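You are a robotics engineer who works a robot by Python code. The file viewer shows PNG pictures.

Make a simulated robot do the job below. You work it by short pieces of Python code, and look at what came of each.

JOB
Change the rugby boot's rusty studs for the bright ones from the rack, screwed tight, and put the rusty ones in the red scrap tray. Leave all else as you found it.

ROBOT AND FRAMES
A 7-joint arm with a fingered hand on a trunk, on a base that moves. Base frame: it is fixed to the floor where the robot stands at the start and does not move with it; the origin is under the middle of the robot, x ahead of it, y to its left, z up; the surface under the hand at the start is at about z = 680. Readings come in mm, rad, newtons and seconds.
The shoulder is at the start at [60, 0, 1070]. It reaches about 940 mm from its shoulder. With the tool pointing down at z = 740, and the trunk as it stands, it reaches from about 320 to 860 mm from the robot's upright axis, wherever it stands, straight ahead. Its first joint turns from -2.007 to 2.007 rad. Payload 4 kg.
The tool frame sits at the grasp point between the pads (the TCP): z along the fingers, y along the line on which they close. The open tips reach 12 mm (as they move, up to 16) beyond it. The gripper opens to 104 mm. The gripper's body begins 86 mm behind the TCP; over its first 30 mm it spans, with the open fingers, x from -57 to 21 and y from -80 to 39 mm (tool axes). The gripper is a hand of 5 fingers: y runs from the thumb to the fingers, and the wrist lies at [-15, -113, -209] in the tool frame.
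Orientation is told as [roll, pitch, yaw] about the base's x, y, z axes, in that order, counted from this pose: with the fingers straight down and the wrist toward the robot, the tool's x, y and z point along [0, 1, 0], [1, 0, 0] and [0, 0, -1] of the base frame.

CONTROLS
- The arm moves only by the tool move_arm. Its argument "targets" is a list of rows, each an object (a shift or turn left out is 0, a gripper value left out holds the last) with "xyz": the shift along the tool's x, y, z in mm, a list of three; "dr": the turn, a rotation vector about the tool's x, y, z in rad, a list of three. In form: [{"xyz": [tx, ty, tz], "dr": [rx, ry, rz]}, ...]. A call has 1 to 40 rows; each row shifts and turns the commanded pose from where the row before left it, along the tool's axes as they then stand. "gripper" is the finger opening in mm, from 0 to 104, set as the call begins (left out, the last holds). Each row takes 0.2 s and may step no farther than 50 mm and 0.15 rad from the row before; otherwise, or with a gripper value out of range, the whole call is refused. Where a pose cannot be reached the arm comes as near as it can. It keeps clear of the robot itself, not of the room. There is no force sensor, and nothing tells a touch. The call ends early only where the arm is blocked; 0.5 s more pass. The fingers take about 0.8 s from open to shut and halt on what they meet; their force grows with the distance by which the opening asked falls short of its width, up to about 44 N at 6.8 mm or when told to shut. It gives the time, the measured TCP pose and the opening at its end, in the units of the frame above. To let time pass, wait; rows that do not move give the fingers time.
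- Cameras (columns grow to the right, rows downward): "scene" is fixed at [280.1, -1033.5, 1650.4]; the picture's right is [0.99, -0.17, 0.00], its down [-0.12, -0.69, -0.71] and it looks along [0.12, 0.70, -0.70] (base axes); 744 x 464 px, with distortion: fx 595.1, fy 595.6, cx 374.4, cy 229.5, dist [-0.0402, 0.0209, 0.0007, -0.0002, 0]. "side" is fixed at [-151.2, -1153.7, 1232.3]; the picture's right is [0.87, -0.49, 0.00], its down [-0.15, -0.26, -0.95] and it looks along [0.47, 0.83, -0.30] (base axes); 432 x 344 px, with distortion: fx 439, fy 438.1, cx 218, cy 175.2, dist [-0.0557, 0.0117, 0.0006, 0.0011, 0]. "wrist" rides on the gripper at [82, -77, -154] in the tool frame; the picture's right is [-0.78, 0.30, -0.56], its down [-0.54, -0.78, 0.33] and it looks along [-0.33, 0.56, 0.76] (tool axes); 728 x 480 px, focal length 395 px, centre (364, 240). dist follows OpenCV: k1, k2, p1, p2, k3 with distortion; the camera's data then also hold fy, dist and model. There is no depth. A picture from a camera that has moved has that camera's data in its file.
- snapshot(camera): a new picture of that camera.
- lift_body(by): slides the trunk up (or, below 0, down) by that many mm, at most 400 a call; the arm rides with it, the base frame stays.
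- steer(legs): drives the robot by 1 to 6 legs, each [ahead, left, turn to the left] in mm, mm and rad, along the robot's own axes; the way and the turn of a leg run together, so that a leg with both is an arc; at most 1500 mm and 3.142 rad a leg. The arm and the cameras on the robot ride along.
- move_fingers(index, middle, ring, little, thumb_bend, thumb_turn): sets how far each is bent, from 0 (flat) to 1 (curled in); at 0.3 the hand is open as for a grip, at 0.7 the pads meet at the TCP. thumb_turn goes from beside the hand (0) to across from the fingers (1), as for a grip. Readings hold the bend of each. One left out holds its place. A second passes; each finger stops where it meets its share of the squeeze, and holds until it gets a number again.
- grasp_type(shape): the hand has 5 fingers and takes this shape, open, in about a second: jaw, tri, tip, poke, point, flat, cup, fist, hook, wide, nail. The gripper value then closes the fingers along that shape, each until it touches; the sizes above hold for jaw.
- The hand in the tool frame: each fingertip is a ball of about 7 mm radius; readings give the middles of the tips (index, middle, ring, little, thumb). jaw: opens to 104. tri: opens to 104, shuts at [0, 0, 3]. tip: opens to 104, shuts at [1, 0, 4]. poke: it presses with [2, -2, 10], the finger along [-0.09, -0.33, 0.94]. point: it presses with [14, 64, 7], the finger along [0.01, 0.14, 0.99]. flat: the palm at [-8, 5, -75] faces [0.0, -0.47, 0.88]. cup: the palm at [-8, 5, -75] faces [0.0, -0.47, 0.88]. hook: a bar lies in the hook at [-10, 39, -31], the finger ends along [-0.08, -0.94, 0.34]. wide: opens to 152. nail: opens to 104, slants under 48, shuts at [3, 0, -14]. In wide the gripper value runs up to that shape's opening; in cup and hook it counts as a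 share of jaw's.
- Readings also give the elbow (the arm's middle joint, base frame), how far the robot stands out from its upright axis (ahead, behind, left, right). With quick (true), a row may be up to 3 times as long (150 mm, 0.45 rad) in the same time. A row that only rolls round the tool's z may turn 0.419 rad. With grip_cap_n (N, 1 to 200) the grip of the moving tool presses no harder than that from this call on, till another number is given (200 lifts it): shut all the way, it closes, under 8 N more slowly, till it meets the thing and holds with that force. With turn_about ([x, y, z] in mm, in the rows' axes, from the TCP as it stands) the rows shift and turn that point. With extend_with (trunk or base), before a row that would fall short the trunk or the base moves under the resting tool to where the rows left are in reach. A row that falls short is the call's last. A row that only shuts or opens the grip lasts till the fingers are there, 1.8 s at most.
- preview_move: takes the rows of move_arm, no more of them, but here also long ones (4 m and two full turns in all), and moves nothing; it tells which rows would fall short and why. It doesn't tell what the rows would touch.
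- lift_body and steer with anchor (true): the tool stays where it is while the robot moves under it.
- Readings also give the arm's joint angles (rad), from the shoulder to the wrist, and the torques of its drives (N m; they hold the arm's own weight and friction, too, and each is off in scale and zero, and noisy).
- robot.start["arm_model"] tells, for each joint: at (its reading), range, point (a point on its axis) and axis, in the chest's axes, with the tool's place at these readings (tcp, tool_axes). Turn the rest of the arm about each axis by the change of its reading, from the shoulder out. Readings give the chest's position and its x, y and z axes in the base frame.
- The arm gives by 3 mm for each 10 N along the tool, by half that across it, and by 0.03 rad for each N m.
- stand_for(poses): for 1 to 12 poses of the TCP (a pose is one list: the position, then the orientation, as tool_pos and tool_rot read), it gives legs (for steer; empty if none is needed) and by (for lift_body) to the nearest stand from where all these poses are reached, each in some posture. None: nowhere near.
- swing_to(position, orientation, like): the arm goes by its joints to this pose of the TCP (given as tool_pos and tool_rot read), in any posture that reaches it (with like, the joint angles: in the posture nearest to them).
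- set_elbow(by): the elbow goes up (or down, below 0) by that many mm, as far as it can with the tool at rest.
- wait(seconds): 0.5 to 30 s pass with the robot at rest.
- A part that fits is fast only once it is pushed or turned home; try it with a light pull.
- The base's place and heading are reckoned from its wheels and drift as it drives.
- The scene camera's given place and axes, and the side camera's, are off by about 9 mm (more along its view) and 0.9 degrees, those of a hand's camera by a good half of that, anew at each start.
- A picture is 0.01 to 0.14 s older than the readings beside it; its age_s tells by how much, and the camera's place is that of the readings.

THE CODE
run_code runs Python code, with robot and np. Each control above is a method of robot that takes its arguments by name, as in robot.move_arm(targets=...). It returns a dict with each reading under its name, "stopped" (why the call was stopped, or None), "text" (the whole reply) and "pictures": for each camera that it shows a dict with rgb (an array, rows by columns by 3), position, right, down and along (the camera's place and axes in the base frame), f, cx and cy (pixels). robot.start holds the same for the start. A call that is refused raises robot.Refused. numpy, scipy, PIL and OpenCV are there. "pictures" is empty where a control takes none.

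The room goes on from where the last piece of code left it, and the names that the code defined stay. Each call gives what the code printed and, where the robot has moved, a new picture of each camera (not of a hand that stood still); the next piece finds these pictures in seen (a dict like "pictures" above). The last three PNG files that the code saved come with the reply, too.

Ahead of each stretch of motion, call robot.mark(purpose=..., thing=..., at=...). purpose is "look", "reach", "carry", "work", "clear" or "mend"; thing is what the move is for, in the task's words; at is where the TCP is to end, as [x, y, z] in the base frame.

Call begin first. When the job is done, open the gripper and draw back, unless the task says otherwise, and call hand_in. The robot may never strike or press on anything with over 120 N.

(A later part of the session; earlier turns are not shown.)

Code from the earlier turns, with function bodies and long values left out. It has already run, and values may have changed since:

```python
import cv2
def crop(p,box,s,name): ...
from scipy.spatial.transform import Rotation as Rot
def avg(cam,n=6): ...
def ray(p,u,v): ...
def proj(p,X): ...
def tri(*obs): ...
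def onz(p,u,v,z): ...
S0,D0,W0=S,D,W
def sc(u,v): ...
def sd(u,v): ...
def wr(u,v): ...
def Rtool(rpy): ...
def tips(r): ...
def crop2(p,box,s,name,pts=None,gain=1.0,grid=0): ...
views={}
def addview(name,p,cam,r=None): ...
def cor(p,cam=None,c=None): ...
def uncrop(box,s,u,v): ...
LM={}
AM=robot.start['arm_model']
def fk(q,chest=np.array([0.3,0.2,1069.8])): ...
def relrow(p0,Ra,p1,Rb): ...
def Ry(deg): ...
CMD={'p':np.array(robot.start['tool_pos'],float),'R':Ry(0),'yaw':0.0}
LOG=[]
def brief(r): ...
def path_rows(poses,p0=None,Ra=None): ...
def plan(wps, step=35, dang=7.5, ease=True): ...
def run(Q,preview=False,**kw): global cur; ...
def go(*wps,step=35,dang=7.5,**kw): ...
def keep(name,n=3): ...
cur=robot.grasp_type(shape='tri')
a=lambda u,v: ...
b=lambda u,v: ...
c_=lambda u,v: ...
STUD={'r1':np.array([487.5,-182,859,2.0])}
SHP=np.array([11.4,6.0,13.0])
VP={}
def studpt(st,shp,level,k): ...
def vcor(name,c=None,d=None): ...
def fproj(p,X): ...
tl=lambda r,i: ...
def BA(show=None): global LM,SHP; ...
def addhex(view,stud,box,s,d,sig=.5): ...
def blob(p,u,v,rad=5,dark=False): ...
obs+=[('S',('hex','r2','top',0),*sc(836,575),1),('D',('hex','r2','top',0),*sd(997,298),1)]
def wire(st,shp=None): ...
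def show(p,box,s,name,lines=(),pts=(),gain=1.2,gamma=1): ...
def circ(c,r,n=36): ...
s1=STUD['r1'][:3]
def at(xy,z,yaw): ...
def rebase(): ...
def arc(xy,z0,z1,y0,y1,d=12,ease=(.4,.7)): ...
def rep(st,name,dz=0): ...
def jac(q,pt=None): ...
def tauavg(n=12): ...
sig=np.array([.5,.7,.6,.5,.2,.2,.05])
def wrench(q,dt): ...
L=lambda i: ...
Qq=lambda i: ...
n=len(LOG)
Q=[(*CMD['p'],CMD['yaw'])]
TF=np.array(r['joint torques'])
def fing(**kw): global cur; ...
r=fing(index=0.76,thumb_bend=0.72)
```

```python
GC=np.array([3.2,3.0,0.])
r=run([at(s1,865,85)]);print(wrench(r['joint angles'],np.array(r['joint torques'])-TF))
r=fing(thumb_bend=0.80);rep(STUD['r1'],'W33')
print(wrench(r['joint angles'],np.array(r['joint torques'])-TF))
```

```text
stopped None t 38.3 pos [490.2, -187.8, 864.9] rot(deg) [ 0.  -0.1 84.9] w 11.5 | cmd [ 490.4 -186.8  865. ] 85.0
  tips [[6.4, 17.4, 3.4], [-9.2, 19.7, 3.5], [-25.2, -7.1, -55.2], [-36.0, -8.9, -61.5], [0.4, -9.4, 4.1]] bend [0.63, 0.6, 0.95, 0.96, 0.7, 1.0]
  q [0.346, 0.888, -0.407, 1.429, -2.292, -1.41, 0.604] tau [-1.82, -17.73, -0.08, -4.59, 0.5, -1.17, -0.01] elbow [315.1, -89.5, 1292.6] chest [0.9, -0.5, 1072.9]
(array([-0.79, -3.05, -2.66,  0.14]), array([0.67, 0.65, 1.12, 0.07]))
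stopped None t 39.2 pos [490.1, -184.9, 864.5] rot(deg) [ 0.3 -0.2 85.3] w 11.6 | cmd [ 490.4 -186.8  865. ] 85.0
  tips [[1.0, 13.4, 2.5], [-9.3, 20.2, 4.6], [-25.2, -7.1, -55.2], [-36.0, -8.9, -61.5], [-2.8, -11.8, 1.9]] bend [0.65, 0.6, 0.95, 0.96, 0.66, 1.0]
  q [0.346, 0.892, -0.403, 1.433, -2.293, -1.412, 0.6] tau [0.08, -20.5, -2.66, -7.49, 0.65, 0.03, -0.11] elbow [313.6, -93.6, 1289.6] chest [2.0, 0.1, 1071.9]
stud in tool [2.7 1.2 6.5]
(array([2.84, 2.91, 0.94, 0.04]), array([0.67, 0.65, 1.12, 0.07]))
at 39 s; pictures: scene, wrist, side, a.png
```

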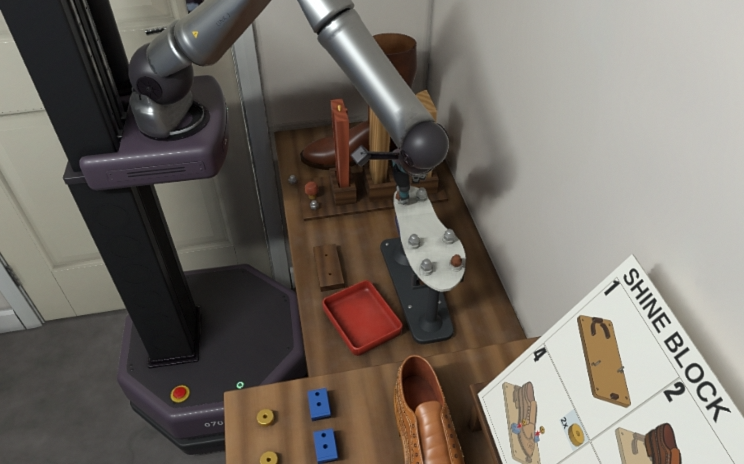

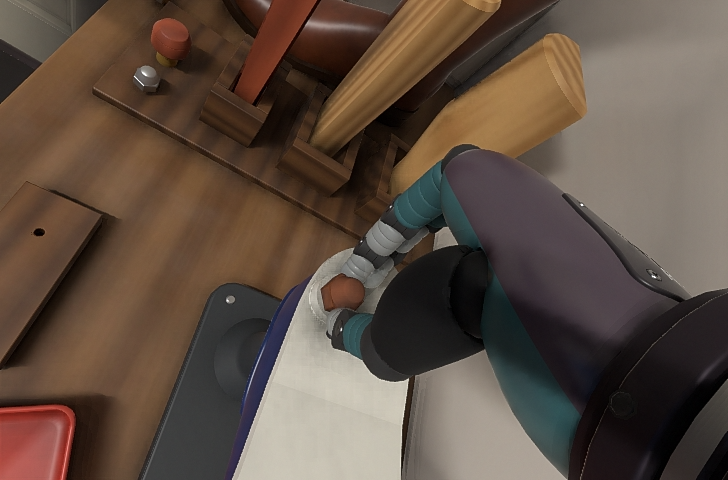

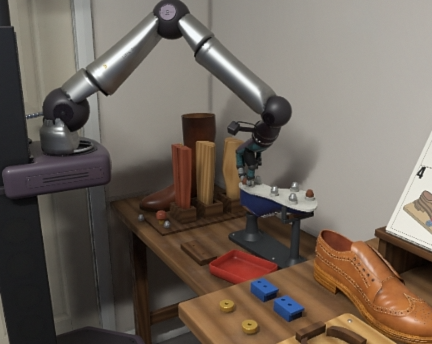

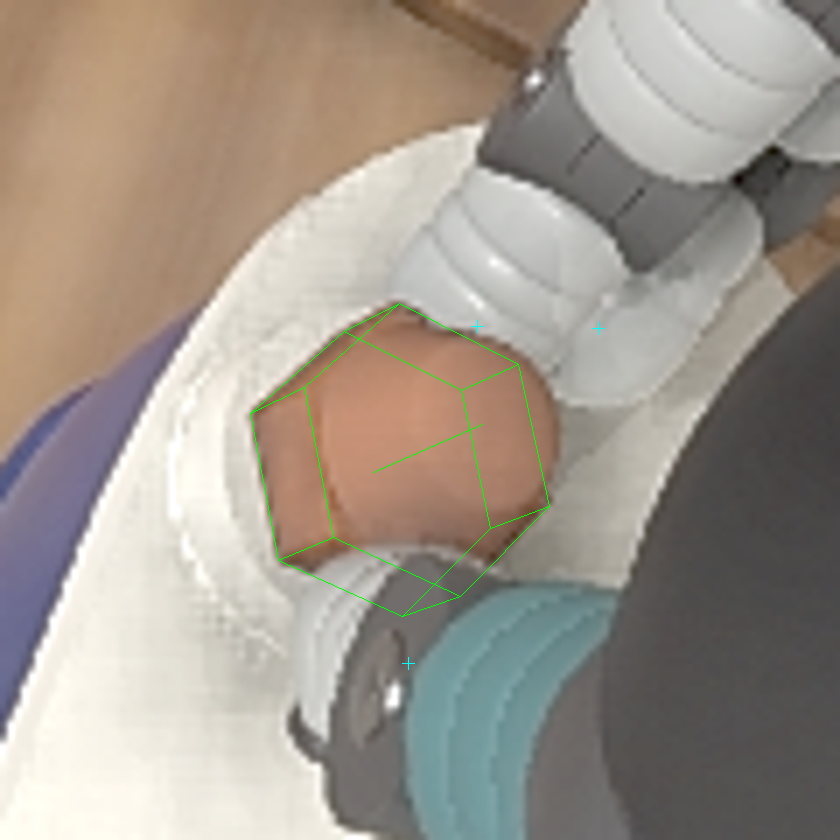

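```python
GC=np.array([1.5,2.0,0.]);Q=[at(s1,864.5,90)]
GC=np.array([0.,1.5,0.]);Q+=[at(s1,864.3,96)]
r=run(Q);rep(STUD['r1'],'W34');print(wrench(r['joint angles'],np.array(r['joint torques'])-TF))
if abs(r['fingertips'][4][0])<5 and r['gripper_width']>8:
    GC=np.array([-1.5,1.5,0.]);Q=[at(s1,864.3,101)]
    GC=np.array([-3.,1.5,0.]);Q+=[at(s1,864.3,107)]
    r=run(Q);rep(STUD['r1'],'W35');print(wrench(r['joint angles'],np.array(r['joint torques'])-TF))
```

```text
stopped None t 40.1 pos [488.6, -183.1, 863.0] rot(deg) [ 0.2 -0.3 95.7] w 11.7 | cmd [ 487.6 -185.   864.3] 96.0
  tips [[1.0, 13.4, 2.5], [-8.7, 20.3, 4.1], [-25.2, -7.1, -55.2], [-36.0, -8.9, -61.5], [0.8, -12.5, 2.1]] bend [0.65, 0.6, 0.95, 0.96, 0.65, 1.0]
  q [0.333, 0.918, -0.394, 1.374, -2.375, -1.478, 0.504] tau [-0.56, -19.84, -2.12, -5.79, 0.05, -1.09, -0.03] elbow [323.1, -91.6, 1285.7] chest [2.8, -1.0, 1070.4]
stud in tool [ 1.2 -0.3  5. ]
(array([-1.5 ,  0.32,  1.72,  0.2 ]), array([0.65, 0.66, 1.11, 0.07]))
stopped None t 41.1 pos [488.7, -182.8, 863.1] rot(deg) [ -0.2  -0.3 106.7] w 12.2 | cmd [ 485.  -185.8  864.3] 107.0
  tips [[1.0, 13.4, 2.5], [-8.7, 20.3, 4.1], [-25.2, -7.1, -55.2], [-36.0, -8.9, -61.5], [2.2, -12.8, 3.8]] bend [0.65, 0.6, 0.95, 0.96, 0.65, 1.0]
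  q [0.319, 0.944, -0.384, 1.314, -2.463, -1.543, 0.398] tau [1.34, -19.09, -3.01, -3.89, -1.12, -1.68, 0.12] elbow [326.7, -90.0, 1273.2] chest [2.9, 0.4, 1071.1]
stud in tool [ 1.4 -0.3  5. ]
(array([-6.97, -0.22,  1.83,  0.28]), array([0.63, 0.67, 1.09, 0.07]))
at 41 s; pictures: scene, wrist, side, b.png, c.png
```

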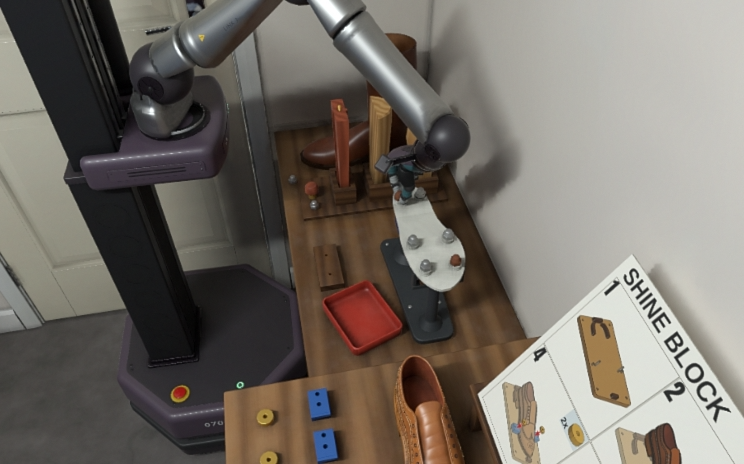

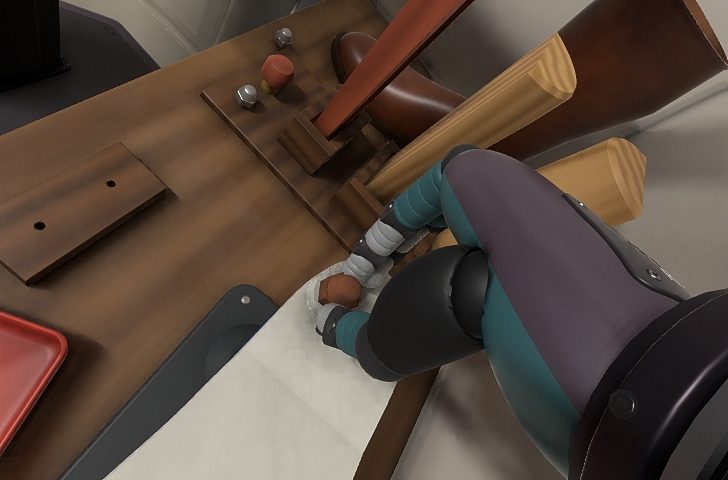

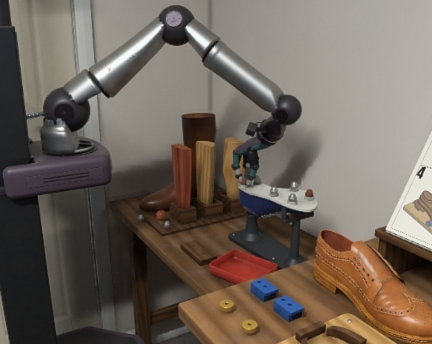

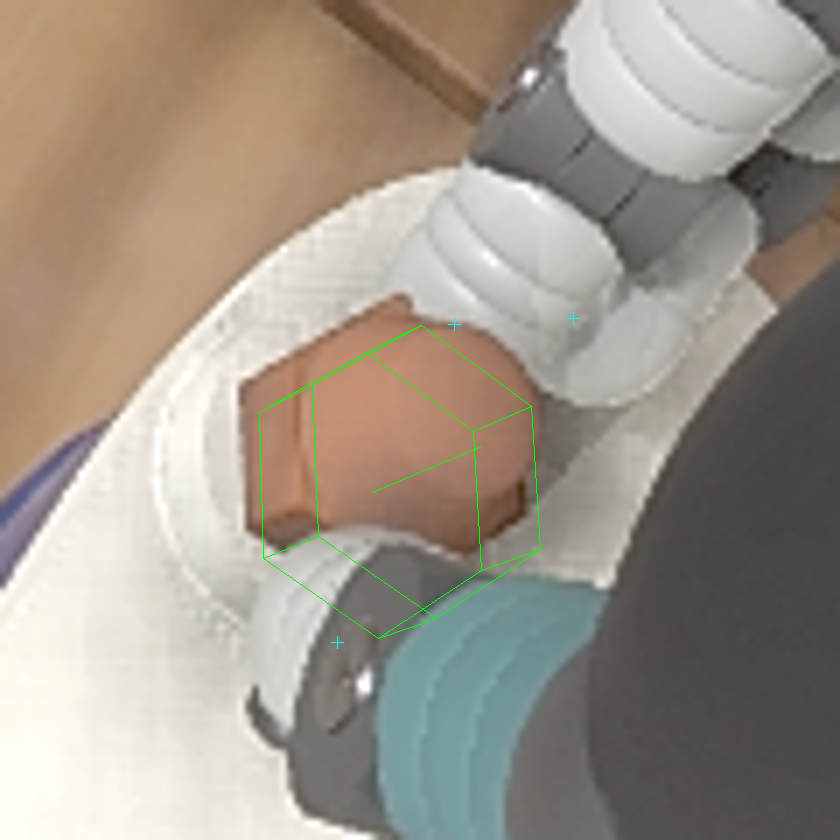

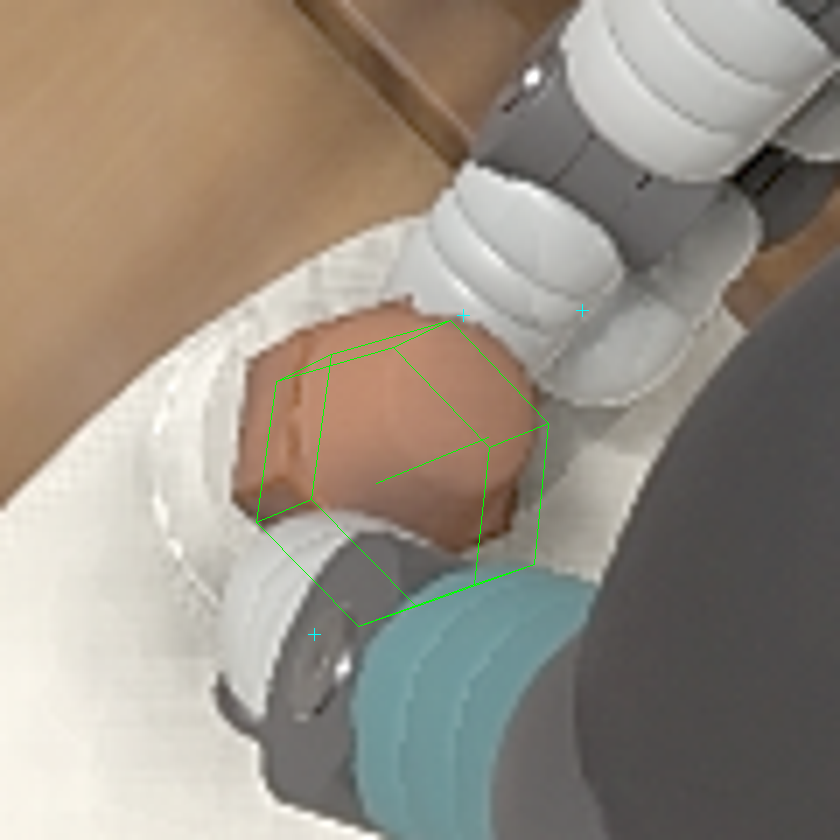

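```python
GC=np.array([-5.5,1.5,0.]);Q=[at(s1,864.3,111)]
GC=np.array([-8.,1.5,0.]);Q+=[at(s1,864.3,116)]
r=run(Q);rep(STUD['r1'],'W36');print(wrench(r['joint angles'],np.array(r['joint torques'])-TF))
```

```text
stopped None t 42.1 pos [486.3, -186.1, 862.5] rot(deg) [ -0.5  -0.2 115.7] w 12.8 | cmd [ 480.9 -188.4  864.3] 116.0
  tips [[0.3, 14.8, 3.0], [-9.5, 20.1, 5.0], [-25.2, -7.1, -55.2], [-36.0, -8.9, -61.5], [2.2, -12.8, 3.8]] bend [0.65, 0.6, 0.95, 0.96, 0.65, 1.0]
  q [0.304, 0.958, -0.379, 1.285, -2.534, -1.58, 0.298] tau [3.83, -18.96, -5.73, -2.61, -2.78, -2.23, 0.33] elbow [334.3, -86.5, 1272.4] chest [5.1, 0.5, 1071.2]
stud in tool [-2.1  1.8  4.5]
(array([-13.81,  -0.3 ,   3.73,   0.38]), array([0.62, 0.69, 1.09, 0.07]))
at 42 s; pictures: scene, wrist, side, a.png
```

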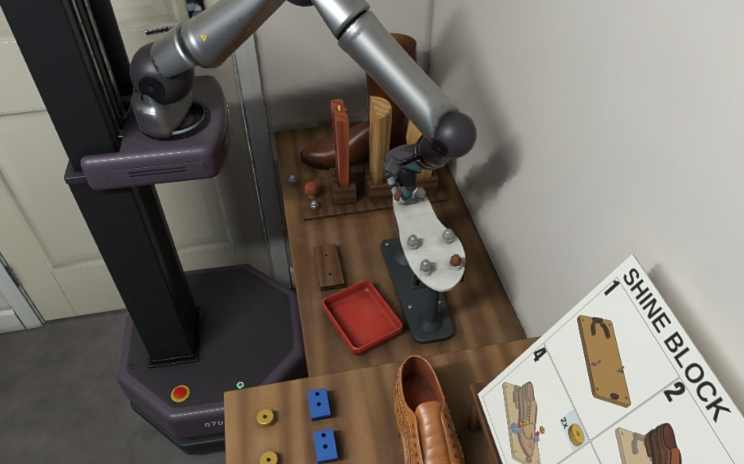

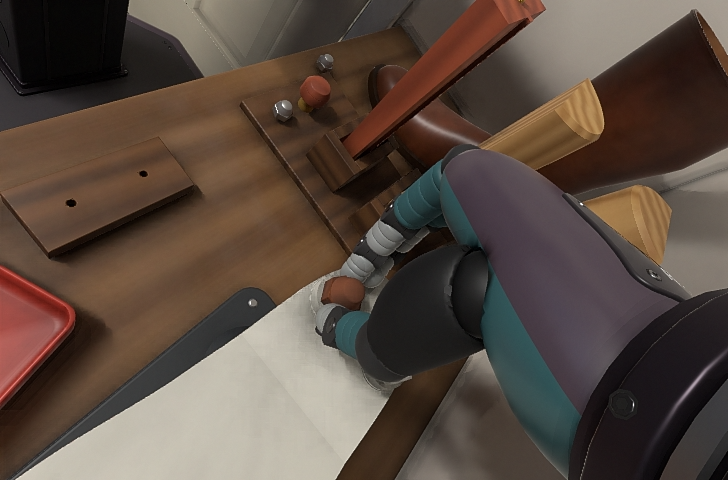

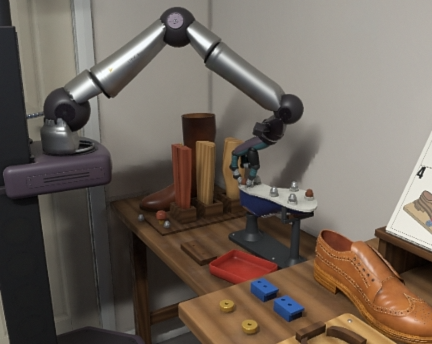

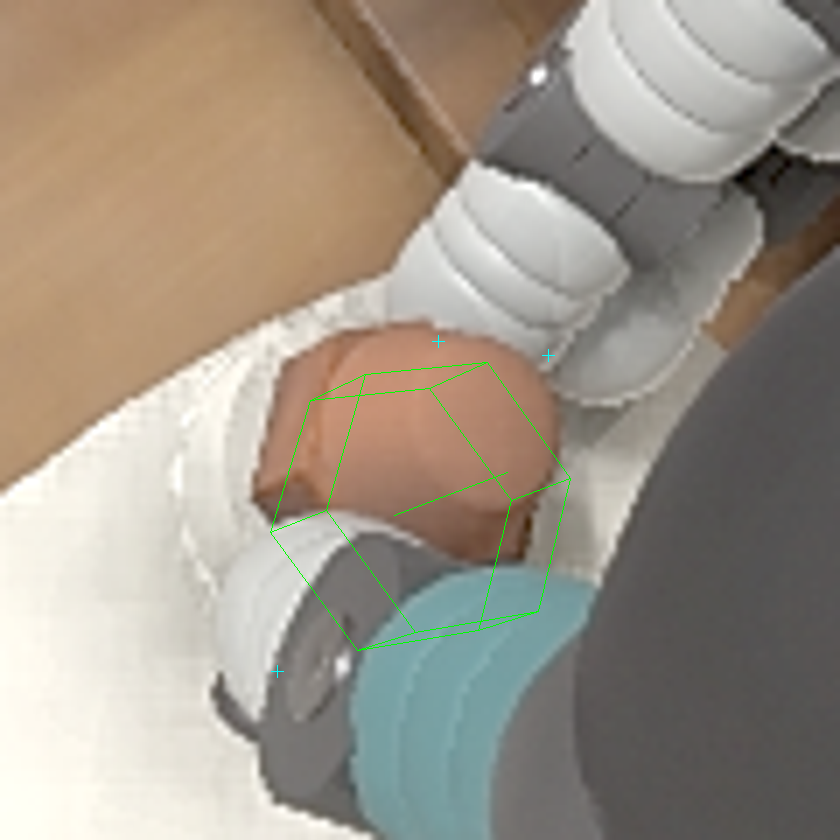

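```python
GC=np.array([-10.5,1.5,0.]);Q=[at(s1,864.3,120)]
GC=np.array([-13.,1.5,0.]);Q+=[at(s1,864.3,124)]
r=run(Q);rep(STUD['r1'],'W37');print(wrench(r['joint angles'],np.array(r['joint torques'])-TF))
```

```text
stopped None t 42.9 pos [477.4, -192.8, 863.5] rot(deg) [ 1.000e-01 -1.000e-01  1.239e+02] w 0.1 | cmd [ 477.5 -192.   864.3] 124.0
  tips [[2.1, 6.4, 1.2], [-8.7, 20.1, 3.1], [-25.2, -7.1, -55.2], [-36.0, -8.9, -61.5], [2.1, -1.9, -2.4]] bend [0.71, 0.6, 0.95, 0.96, 0.67, 1.0]
  q [0.293, 0.967, -0.382, 1.265, -2.616, -1.611, 0.201] tau [-1.4, -19.83, -1.45, -5.87, 0.51, -0.89, -0.09] elbow [339.4, -84.1, 1271.2] chest [1.4, -0.5, 1070.0]
stud in tool [-13.5   2.1   5.4]
(array([ 0.56, -0.38,  0.86,  0.17]), array([0.61, 0.71, 1.09, 0.07]))
at 43 s; pictures: scene, wrist, side, b.png
```

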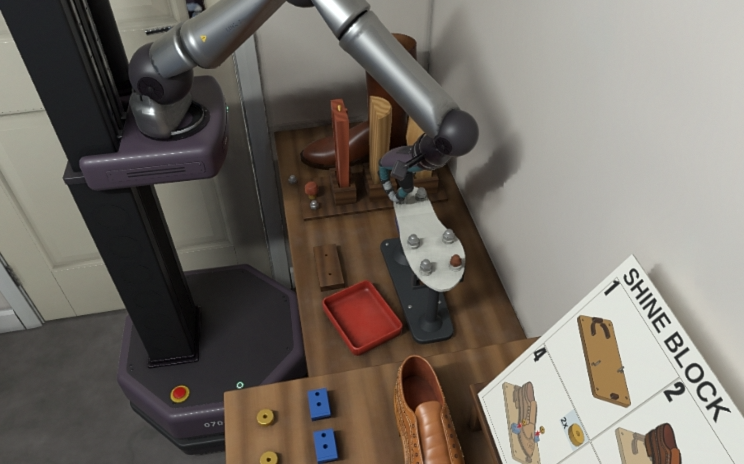

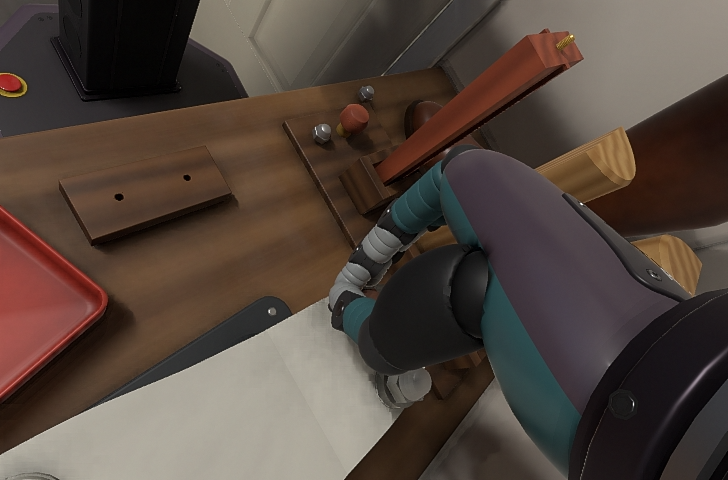

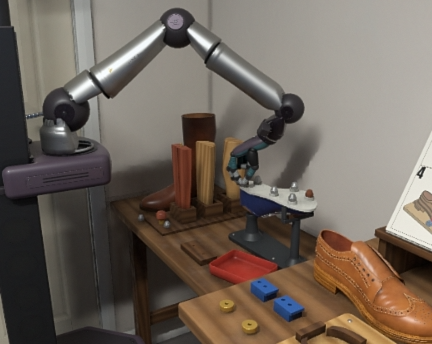

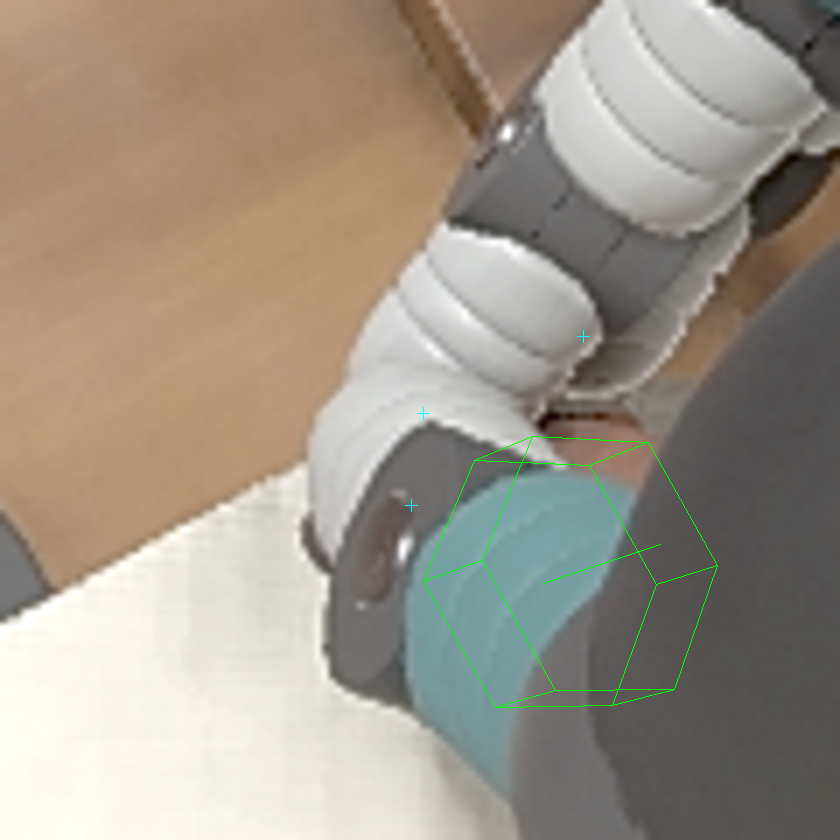

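```python
S3=avg('scene',8);D3=avg('side',8)
def shift(a,b,box):
    f=lambda p:p['rgb'][box[1]:box[3],box[0]:box[2]].astype(np.float32).mean(2)
    Wm=np.eye(2,3,dtype=np.float32)
    try: _,Wm=cv2.findTransformECC(f(a),f(b),Wm,cv2.MOTION_TRANSLATION,(3,100,1e-5),None,1)
    except Exception as e: return None
    return Wm[:,2].round(2)
for nm,box in {'toe':(415,250,470,295),'stand':(410,315,460,345),'tray':(320,280,400,355),'mid':(400,225,460,250)}.items(): print(nm,shift(S0,S3,box))
for vw,L_ in {'W23':[('screw1',224,300),('hole1',19,242)],'W30':[('screw1',228,297),('hole1',30,232)],'W35':[('screw1',246,300),('hole1',111,184),('hole2',40,226)],'W36':[('screw1',253,303),('hole1',143,174),('hole2',71,203)],'W37':[('screw1',272,311),('hole1',187,178),('hole2',119,197)]}.items():
    V=vcor(vw)
    for n,u,v in L_:
        pr=fproj(V,LM[n]);uv=blob(V,*pr,9,n[0]=='h');print(vw,n,np.round(uv,1),(np.array(uv)-pr).round(1))
crop2(S3,(360,150,490,350),5,'a.png',None,1.3)
crop2(D3,(215,140,335,270),8,'b.png',None,1.4)
```

```text
toe [-0.24 -0.02]
stand [ 0.   -0.01]
tray [ 0.02 -0.  ]
mid [-0.12 -0.12]
W23 screw1 [222.5 300.7] [-0.2 -1.3]
W23 hole1 [ 19.3 242. ] [ 2.1 -1.5]
W30 screw1 [225.6 301. ] [-0.7 -1.7]
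W30 hole1 [ 32.1 233.6] [ 1.6 -1.6]
W35 screw1 [244.6 299.6] [ 1.  -1.4]
W35 hole1 [110.5 183.4] [ 2.8 -0.1]
W35 hole2 [ 39.3 225.4] [ 3.7 -0.9]
W36 screw1 [251.3 302.4] [ 0.4 -2.4]
W36 hole1 [142.9 173.4] [ 1.3 -1.8]
W36 hole2 [ 70.7 202.7] [ 1.6 -2.5]
W37 screw1 [270.9 311. ] [-0.1 -2.4]
W37 hole1 [186.6 177.3] [ 0.8 -1.4]
W37 hole2 [118.7 196.7] [ 1.2 -1.9]
at 43 s; pictures: a.png, b.png
```

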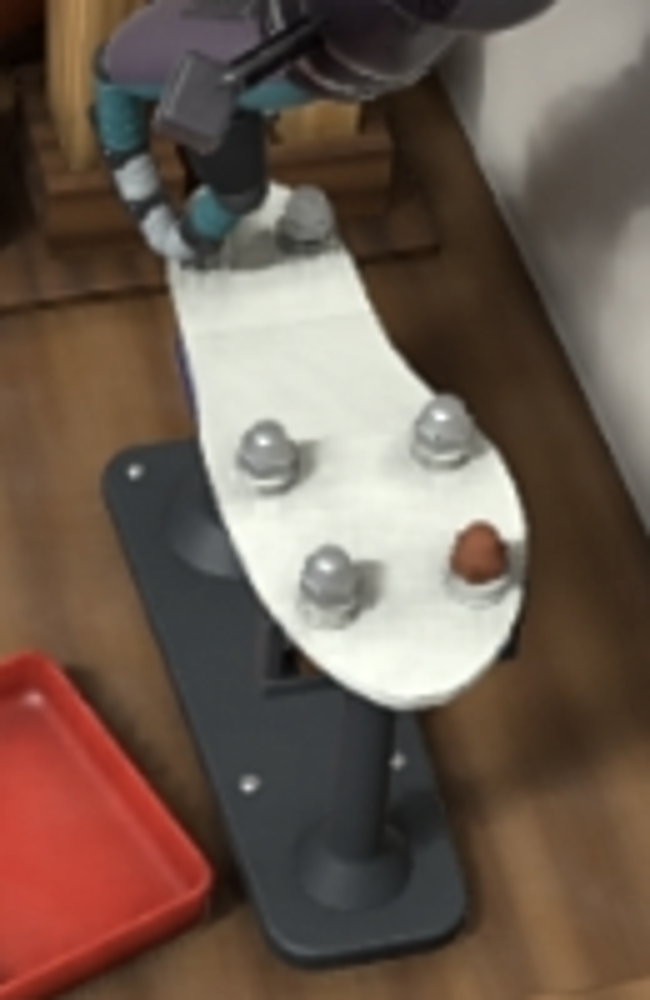

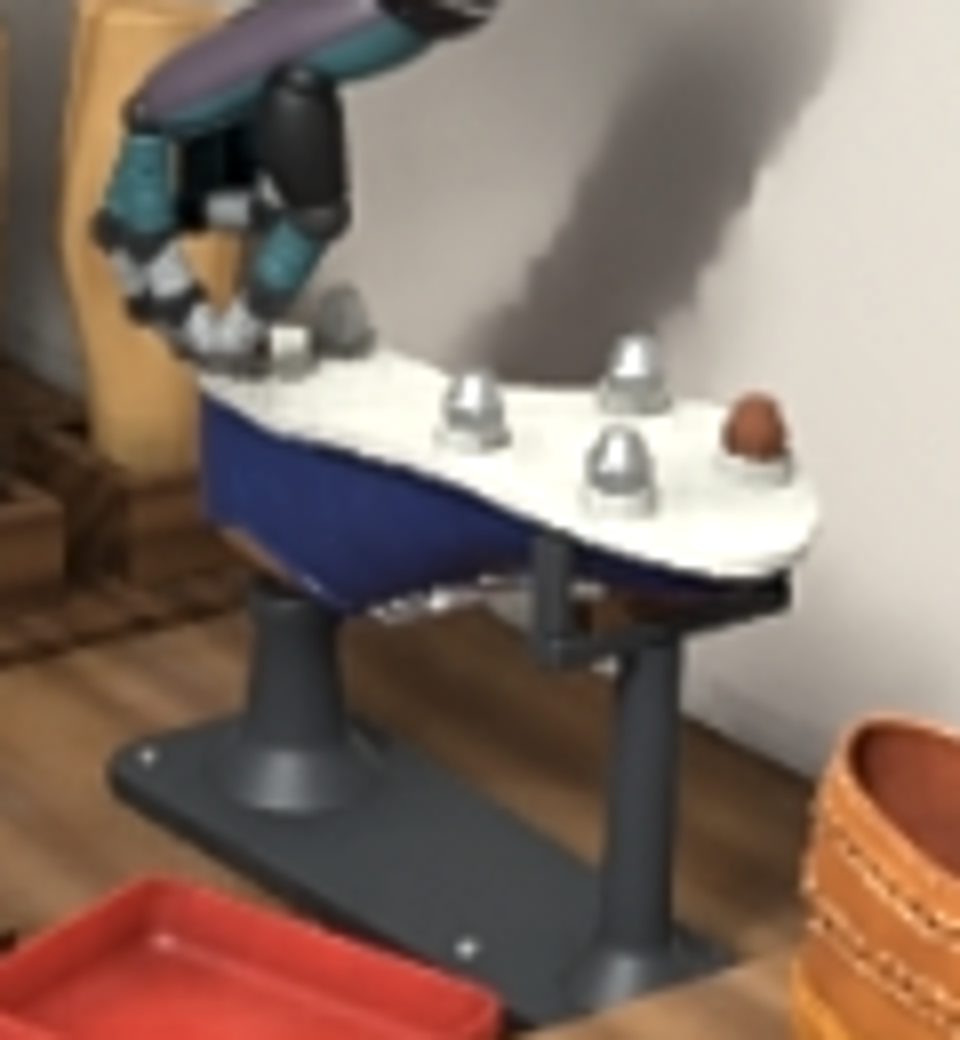

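```python
def RR(yaw,b=0): return Ry(yaw)@Rot.from_rotvec([0,-np.radians(b),0]).as_matrix()
CMD['b']=0.
def run(Q,preview=False,**kw):
    global cur
    Q=[tuple(q)+((0.,) if len(q)==4 else ()) for q in Q]
    rows=path_rows([(np.array(q[:3]),RR(q[3],q[4])) for q in Q])
    if preview:
        r=robot.preview_move(targets=rows);print(r['text']);return r
    r=robot.move_arm(targets=rows,**kw);cur=r
    q=Q[-1];CMD.update(p=np.array(q[:3],float),yaw=float(q[3]),b=float(q[4]),R=RR(q[3],q[4]))
    LOG.append((dict(CMD),{k:v for k,v in r.items() if k!='pictures'}));brief(r);return r
def plan(wps,step=35,dang=7.5,ease=True):
    Q=np.array([[*CMD['p'],CMD['yaw'],CMD['b']]]+[list(w)+[0.]*(5-len(w)) for w in wps],float)
    L=np.array([max(np.linalg.norm(b[:3]-a[:3])/step,np.linalg.norm(b[3:]-a[3:])/dang,1e-6) for a,b in zip(Q[:-1],Q[1:])])
    s=np.r_[0,np.cumsum(L)];n=max(int(np.ceil(s[-1]+(1 if ease and s[-1]>1 else 0))),1)
    w=np.ones(n)
    if ease and n>2: w[0]=w[-1]=.5
    u=np.cumsum(w)/w.sum()*s[-1]
    return np.stack([np.interp(u,s,Q[:,i]) for i in range(5)],1)
def atb(P,yaw,b,gc): return (*(np.array(P,float)-RR(yaw,b)@np.array(gc,float)),yaw,b)
GT=np.array([0.5,-1.,3.3])
P1=np.array([487.4,-183.,859.3])
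run(plan([(476,-193,890,122),atb(P1+[-10,0,45],100,30,GT),atb(P1+[-3,0,22],82,55,GT),atb(P1,82,55,GT),atb(P1,135,55,GT)]),preview=True)
robot.mark(purpose='mend',thing='new grip on the rusty stud at the heel',at=[484,-183,880])
r=go((475,-194,880,123),(478,-188,912,116,8),step=25)
cur=robot.grasp_type(shape='tip');brief(cur)
r=go(atb(P1+[-8,0,45],98,32,GT),atb(P1+[-3,0,22],84,55,GT),gripper=28)
keep('W40');V=vcor('W40')
show(V,(240,200,420,380),5,'a.png',wire(STUD['r1']),tips(cur),gamma=.8)
```

```text
every row is in reach
fingertips at the last pose, as now bent (base frame): [[480.0, -179.0, 859.0], [477.0, -163.0, 866.0], [469.0, -210.0, 913.0], [470.0, -210.0, 926.0], [485.0, -187.0, 861.0]]
stopped None t 44.1 pos [477.3, -188.2, 910.9] rot(deg) [-7.80e+00 -1.00e-01  1.16e+02] w 0.1 | cmd [ 478. -188.  912.] 116.0
  tips [[2.1, 6.4, 1.2], [-8.7, 20.1, 3.1], [-25.2, -7.1, -55.2], [-36.0, -8.9, -61.5], [2.1, -1.9, -2.4]] bend [0.71, 0.6, 0.95, 0.96, 0.67, 1.0]
  q [0.354, 0.824, -0.361, 1.363, -2.52, -1.599, 0.211] tau [-0.28, -19.41, -1.34, -5.54, 0.41, -0.81, -0.02] elbow [300.9, -87.7, 1307.8] chest [2.0, -0.9, 1068.6]
stopped None t 45.0 pos [477.2, -188.2, 911.0] rot(deg) [ -7.8  -0.2 116. ] w 92.4 | cmd [ 478. -188.  912.] 116.0
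  tips [[-0.4, 56.7, 2.9], [-9.0, -3.6, -44.6], [-25.2, -7.1, -55.2], [-36.0, -8.9, -61.5], [0.1, -57.6, 1.3]] bend [0.32, 0.91, 0.95, 0.96, 0.34, 0.97]
  q [0.354, 0.824, -0.361, 1.363, -2.52, -1.599, 0.209] tau [-0.56, -18.86, -1.41, -5.94, 0.33, -0.8, 0.03] elbow [300.9, -87.7, 1307.8] chest [2.1, -0.9, 1068.6]
stopped None t 47.8 pos [483.4, -181.6, 881.5] rot(deg) [-54.8   0.1  84. ] w 27.8 | cmd [ 482.1 -181.8  883.6] 84.0
  tips [[0.3, 19.6, 4.1], [-9.1, -4.0, -47.8], [-25.2, -6.8, -55.8], [-37.1, -8.2, -61.9], [0.5, -22.5, 3.2]] bend [0.59, 0.93, 0.95, 0.96, 0.59, 1.0]
  q [0.696, 0.716, -0.168, 2.005, -1.639, -1.194, -0.7] tau [-0.62, -15.25, -0.2, -3.49, 0.44, -1.22, 0.07] elbow [234.5, -148.4, 1338.8] chest [1.6, -1.1, 1068.6]
at 48 s; pictures: scene, wrist, side, a.png
```

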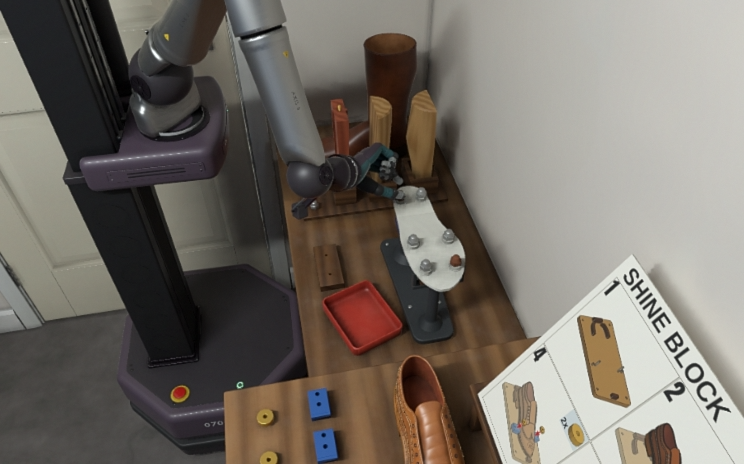

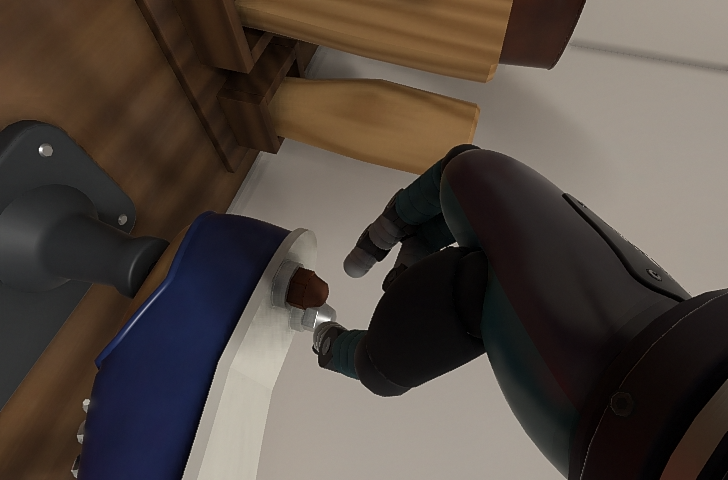

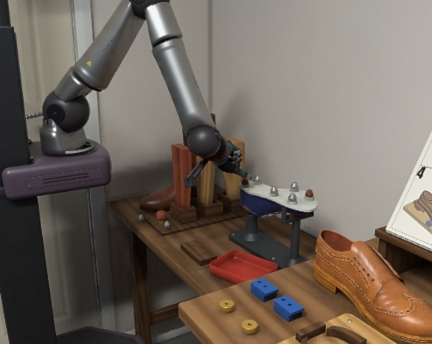

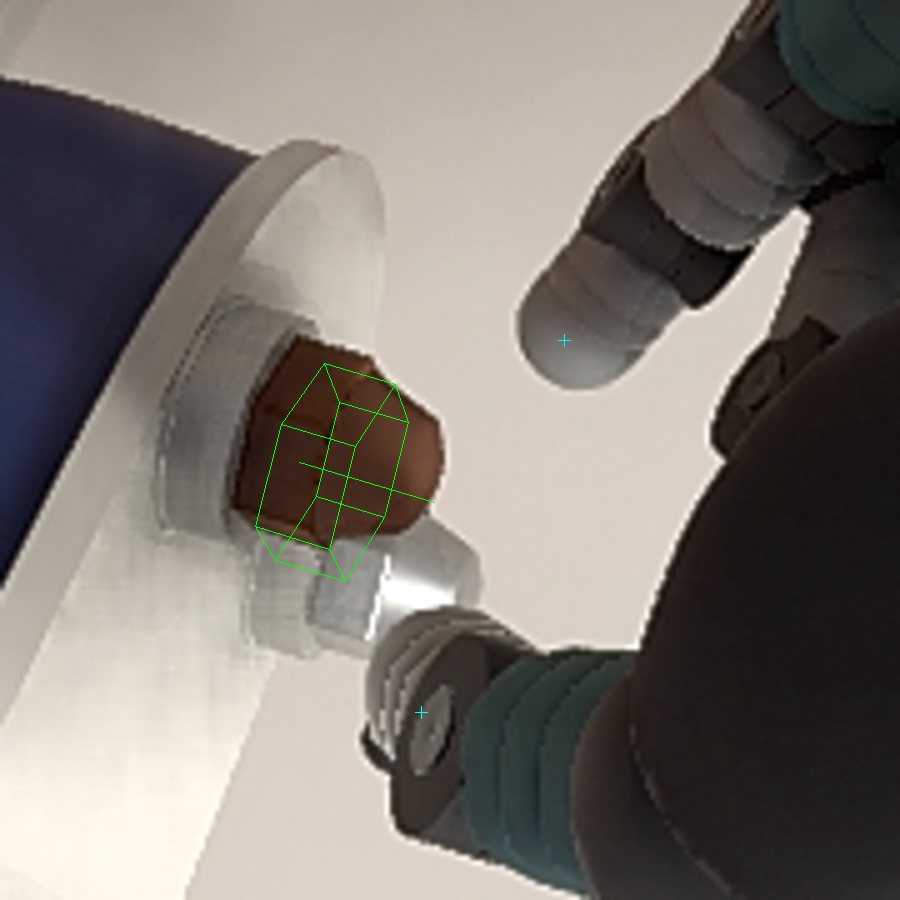

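```python
def autohex(view,stud,box,s,uvs,off,sig=.6):
    V=vcor(view)
    for lv,uv in uvs:
        c=[(np.linalg.norm((fproj(V,studpt(STUD[stud],SHP,lv,k))+.5-box)*s+off-uv),k) for k in range(6)];d,k=min(c)
        if d>25: print('far',view,uv,d)
        obs.append((view,('hex',stud,lv,k),*uncrop(box,s,*uv),sig))
def autoblob(view,names,rad=8):
    V=vcor(view)
    for n in names:
        pr=fproj(V,LM[n])
        if not(rad+3<pr[0]<728-rad-3 and rad+3<pr[1]<480-rad-3): continue
        uv=blob(V,*pr,rad,n[0]=='h');print(view,n,np.round(uv,1),(np.array(uv)-pr).round(1));obs.append((view,n,*uv,.5))
autohex('W40','r1',np.array([240,200]),5,[('b',(301,335)),('b',(257,398)),('b',(229,502)),('t',(372,358))],np.array([-24,-28]),.8)
autohex('W23','r1',np.array([285,230]),7,[('b',(204,445)),('b',(244,592)),('t',(357,321)),('t',(518,514))],np.array([-7,-15]),.8)
autohex('W10','r1',np.array([285,230]),7,[('b',(257,447)),('b',(271,598)),('t',(416,350)),('b',(395,667)),('t',(551,569))],np.array([0,0]),.8)
autohex('W6','r1',np.array([290,220]),7,[('b',(165,520)),('b',(190,668)),('t',(318,415)),('b',(315,728)),('t',(468,621))],np.array([0,0]),.8)
autoblob('W40',['screw1','screw3'],11)
for v in ['W6','W10','W3']: autoblob(v,['screw1','screw3'])
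autoblob('W23',['screw1','hole1']);autoblob('W30',['screw1','hole1'])
for v in ['W35','W36','W37']: autoblob(v,['screw1','hole1','hole2'])
obs.append(('W40',tl(views['W40']['r'],0),*uncrop((240,200),5,579,328),1.5))
BA(['screw1','screw2','screw3','hole1','hole2','W40','W23','W10'])
V=vcor('W40');show(V,(240,200,420,380),5,'a.png',wire(STUD['r1']),tips(cur),gamma=.8)
```

```text
W40 screw1 [ 43.6 149.9] [-2.1 -4.1]
W40 screw3 [122.5 219.4] [-2.2 -3.1]
W6 screw1 [196.  371.8] [ 1.  -0.7]
W6 screw3 [187.9 274.5] [1.3 0.4]
W10 screw1 [199.2 370.7] [ 1.6 -1. ]
W10 screw3 [198.6 272.8] [1.8 0.3]
W3 screw1 [238.7 388.6] [0.7 0.6]
W3 screw3 [145.7 346.4] [0.8 0.5]
W23 screw1 [222.5 300.7] [-0.2 -1.3]
W23 hole1 [ 19.3 242. ] [ 2.1 -1.5]
W30 screw1 [225.6 301. ] [-0.7 -1.7]
W30 hole1 [ 32.1 233.6] [ 1.6 -1.6]
W35 screw1 [244.6 299.6] [ 1.  -1.4]
W35 hole1 [110.5 183.4] [ 2.8 -0.1]
W35 hole2 [ 39.3 225.4] [ 3.7 -0.9]
W36 screw1 [251.3 302.4] [ 0.4 -2.4]
W36 hole1 [142.9 173.4] [ 1.3 -1.8]
W36 hole2 [ 70.7 202.7] [ 1.6 -2.5]
W37 screw1 [270.9 311. ] [-0.1 -2.4]
W37 hole1 [186.6 177.3] [ 0.8 -1.4]
W37 hole2 [118.7 196.7] [ 1.2 -1.9]
('c', 'scene') [4.8852, -0.132, -8.7559, -0.0137, 0.0069, 0.0024] [4.1, 4.0, 5.5, 0.0, 0.0, 0.0]
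('c', 'side') [0.2843, -3.8353, -3.7455, 0.0076, 0.0031, -0.0001] [4.7, 5.1, 4.9, 0.0, 0.0, 0.0]
('c', 'wrist') [8.6949, 6.146, -4.9552, -0.0056, 0.0014, -0.0064] [0.7, 0.6, 1.0, 0.0, 0.0, 0.0]
('l', 'hole1') [331.7, -165.9, 695.5] [0.7, 0.6, 1.3]
('l', 'hole2') [333.4, -221.0, 695.1] [0.7, 0.6, 1.3]
('l', 'screw1') [468.5, -154.0, 692.8] [0.3, 0.3, 1.2]
('l', 'screw2') [481.7, -332.3, 693.7] [0.8, 0.8, 1.6]
('l', 'screw3') [545.4, -151.2, 693.6] [0.4, 0.4, 1.3]
('v', 'W10') [-0.0003, 0.8654, -0.019, 0.0016, 0.0006, 0.0004] [0.3, 0.4, 0.5, 0.0, 0.0, 0.0]
('v', 'W23') [-0.19, 0.0339, -0.0952, 0.0006, -0.0003, -0.0002] [0.4, 0.4, 0.5, 0.0, 0.0, 0.0]
('v', 'W40') [0.1266, 0.1997, 1.0977, -0.0002, 0.0003, -0.0] [0.5, 0.4, 0.6, 0.0, 0.0, 0.0]
('s', 'r1') [486.8, -183.1, 855.6, 1.7] [0.3, 0.3, 0.8, 0.4]
('s', 'r2') [545.3, -383.5, 872.2, 0.0] [0.7, 1.4, 1.1, 1.4]
('shp', 0) [10.4, 7.8, 14.6] [0.1, 0.2, 0.4]
big [('W0', ('hex', 'r1', 'b', 2), [-0.2, 1.0]), ('W2', ('hex', 'r2', 't', 3), [0.5, 1.6])]
at 48 s; pictures: a.png
```

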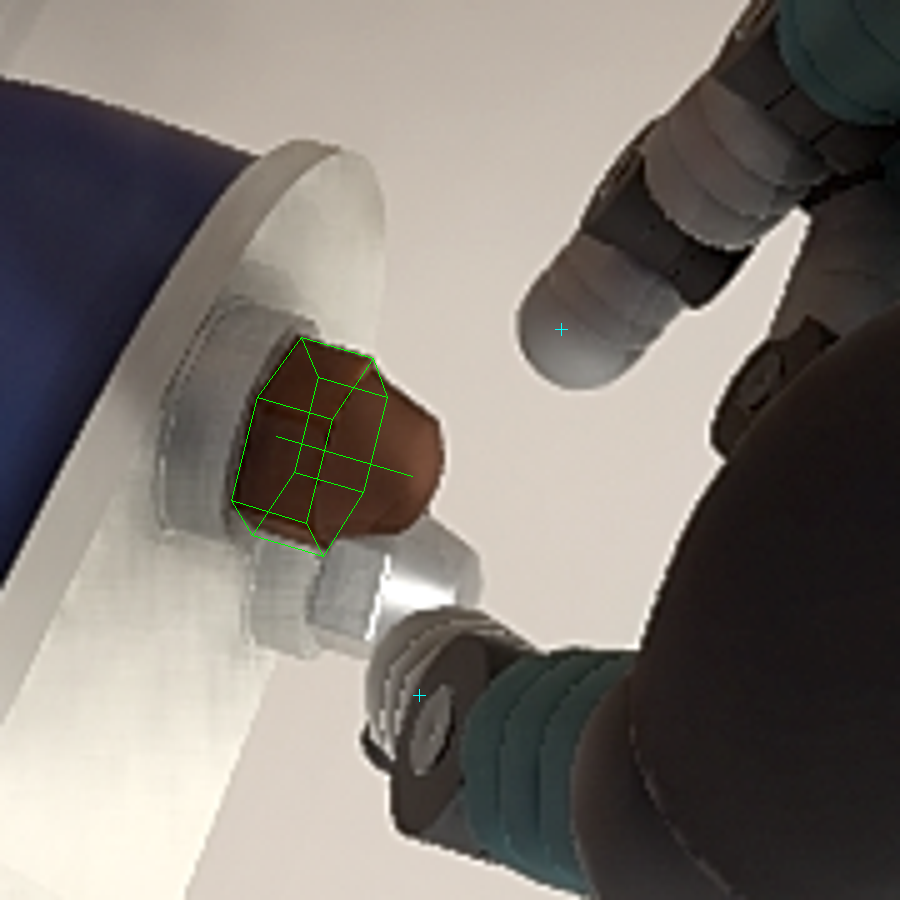

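```python
s1=STUD['r1'][:3].copy();P1=s1+[0,0,4.8];GT=np.array([0.4,-1.3,3.4])
CMD['p']=np.array(cur['tool_pos'])+VP['W40'][:3]
robot.mark(purpose='reach',thing='rusty stud at the heel',at=[484,-182,863])
r=go(atb(P1+[-1,0,8],87,55,GT),atb(P1,88,55,GT),step=8);rep(STUD['r1'],'W42');TF=np.array(r['joint torques'])
robot.mark(purpose='work',thing='unscrew the rusty stud at the heel',at=[484,-182,863])
r=run([atb(P1,88,55,GT)],gripper=0);rep(STUD['r1'],'W43')
def wrenchv(q,dt,R):
    J=jac(q,GT);Jw=np.c_[J[:,:3]@R.T,J[:,3:]@R.T][:,[0,1,2,5]];A=Jw/sig[:,None];w=np.linalg.lstsq(A,-dt/sig,rcond=None)[0];return w.round(2),np.sqrt(np.diag(np.linalg.inv(A.T@A))).round(2)
print(wrenchv(r['joint angles'],np.array(r['joint torques'])-TF,CMD['R']))
```

```text
stopped None t 49.1 pos [482.6, -181.2, 862.9] rot(deg) [-54.9   0.   87.9] w 27.8 | cmd [ 484.3 -181.7  862.6] 88.0
  tips [[0.3, 19.6, 4.1], [-9.1, -4.0, -47.8], [-25.2, -6.8, -55.8], [-37.1, -8.2, -61.9], [0.5, -22.5, 3.2]] bend [0.59, 0.93, 0.95, 0.96, 0.59, 1.0]
  q [0.707, 0.792, -0.168, 1.951, -1.684, -1.229, -0.737] tau [-0.2, -15.88, -0.32, -3.75, 0.38, -1.22, 0.04] elbow [250.7, -161.1, 1314.5] chest [1.6, -1.1, 1068.6]
stud in tool [ 3.6 -1.7  7.7]
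stopped None t 50.6 pos [482.7, -181.5, 863.1] rot(deg) [-54.9  -0.1  88. ] w 13.3 | cmd [ 484.3 -181.7  862.6] 88.0
  tips [[0.5, 11.9, 2.5], [-9.2, -3.3, -52.6], [-24.9, -7.4, -61.0], [-35.9, -7.7, -66.7], [-0.2, -15.4, 2.5]] bend [0.68, 0.97, 0.99, 1.0, 0.63, 1.0]
  q [0.707, 0.794, -0.168, 1.948, -1.686, -1.23, -0.735] tau [-0.51, -15.45, -0.5, -2.31, 0.17, -0.56, 0.11] elbow [250.7, -161.1, 1314.5] chest [1.7, -1.1, 1068.6]
stud in tool [ 3.8 -1.5  7.7]
(array([ 0.21, -0.26,  3.01, -0.  ]), array([1.15, 0.65, 1.11, 0.1 ]))
at 51 s; pictures: scene, wrist, side, c.png, a.png
```

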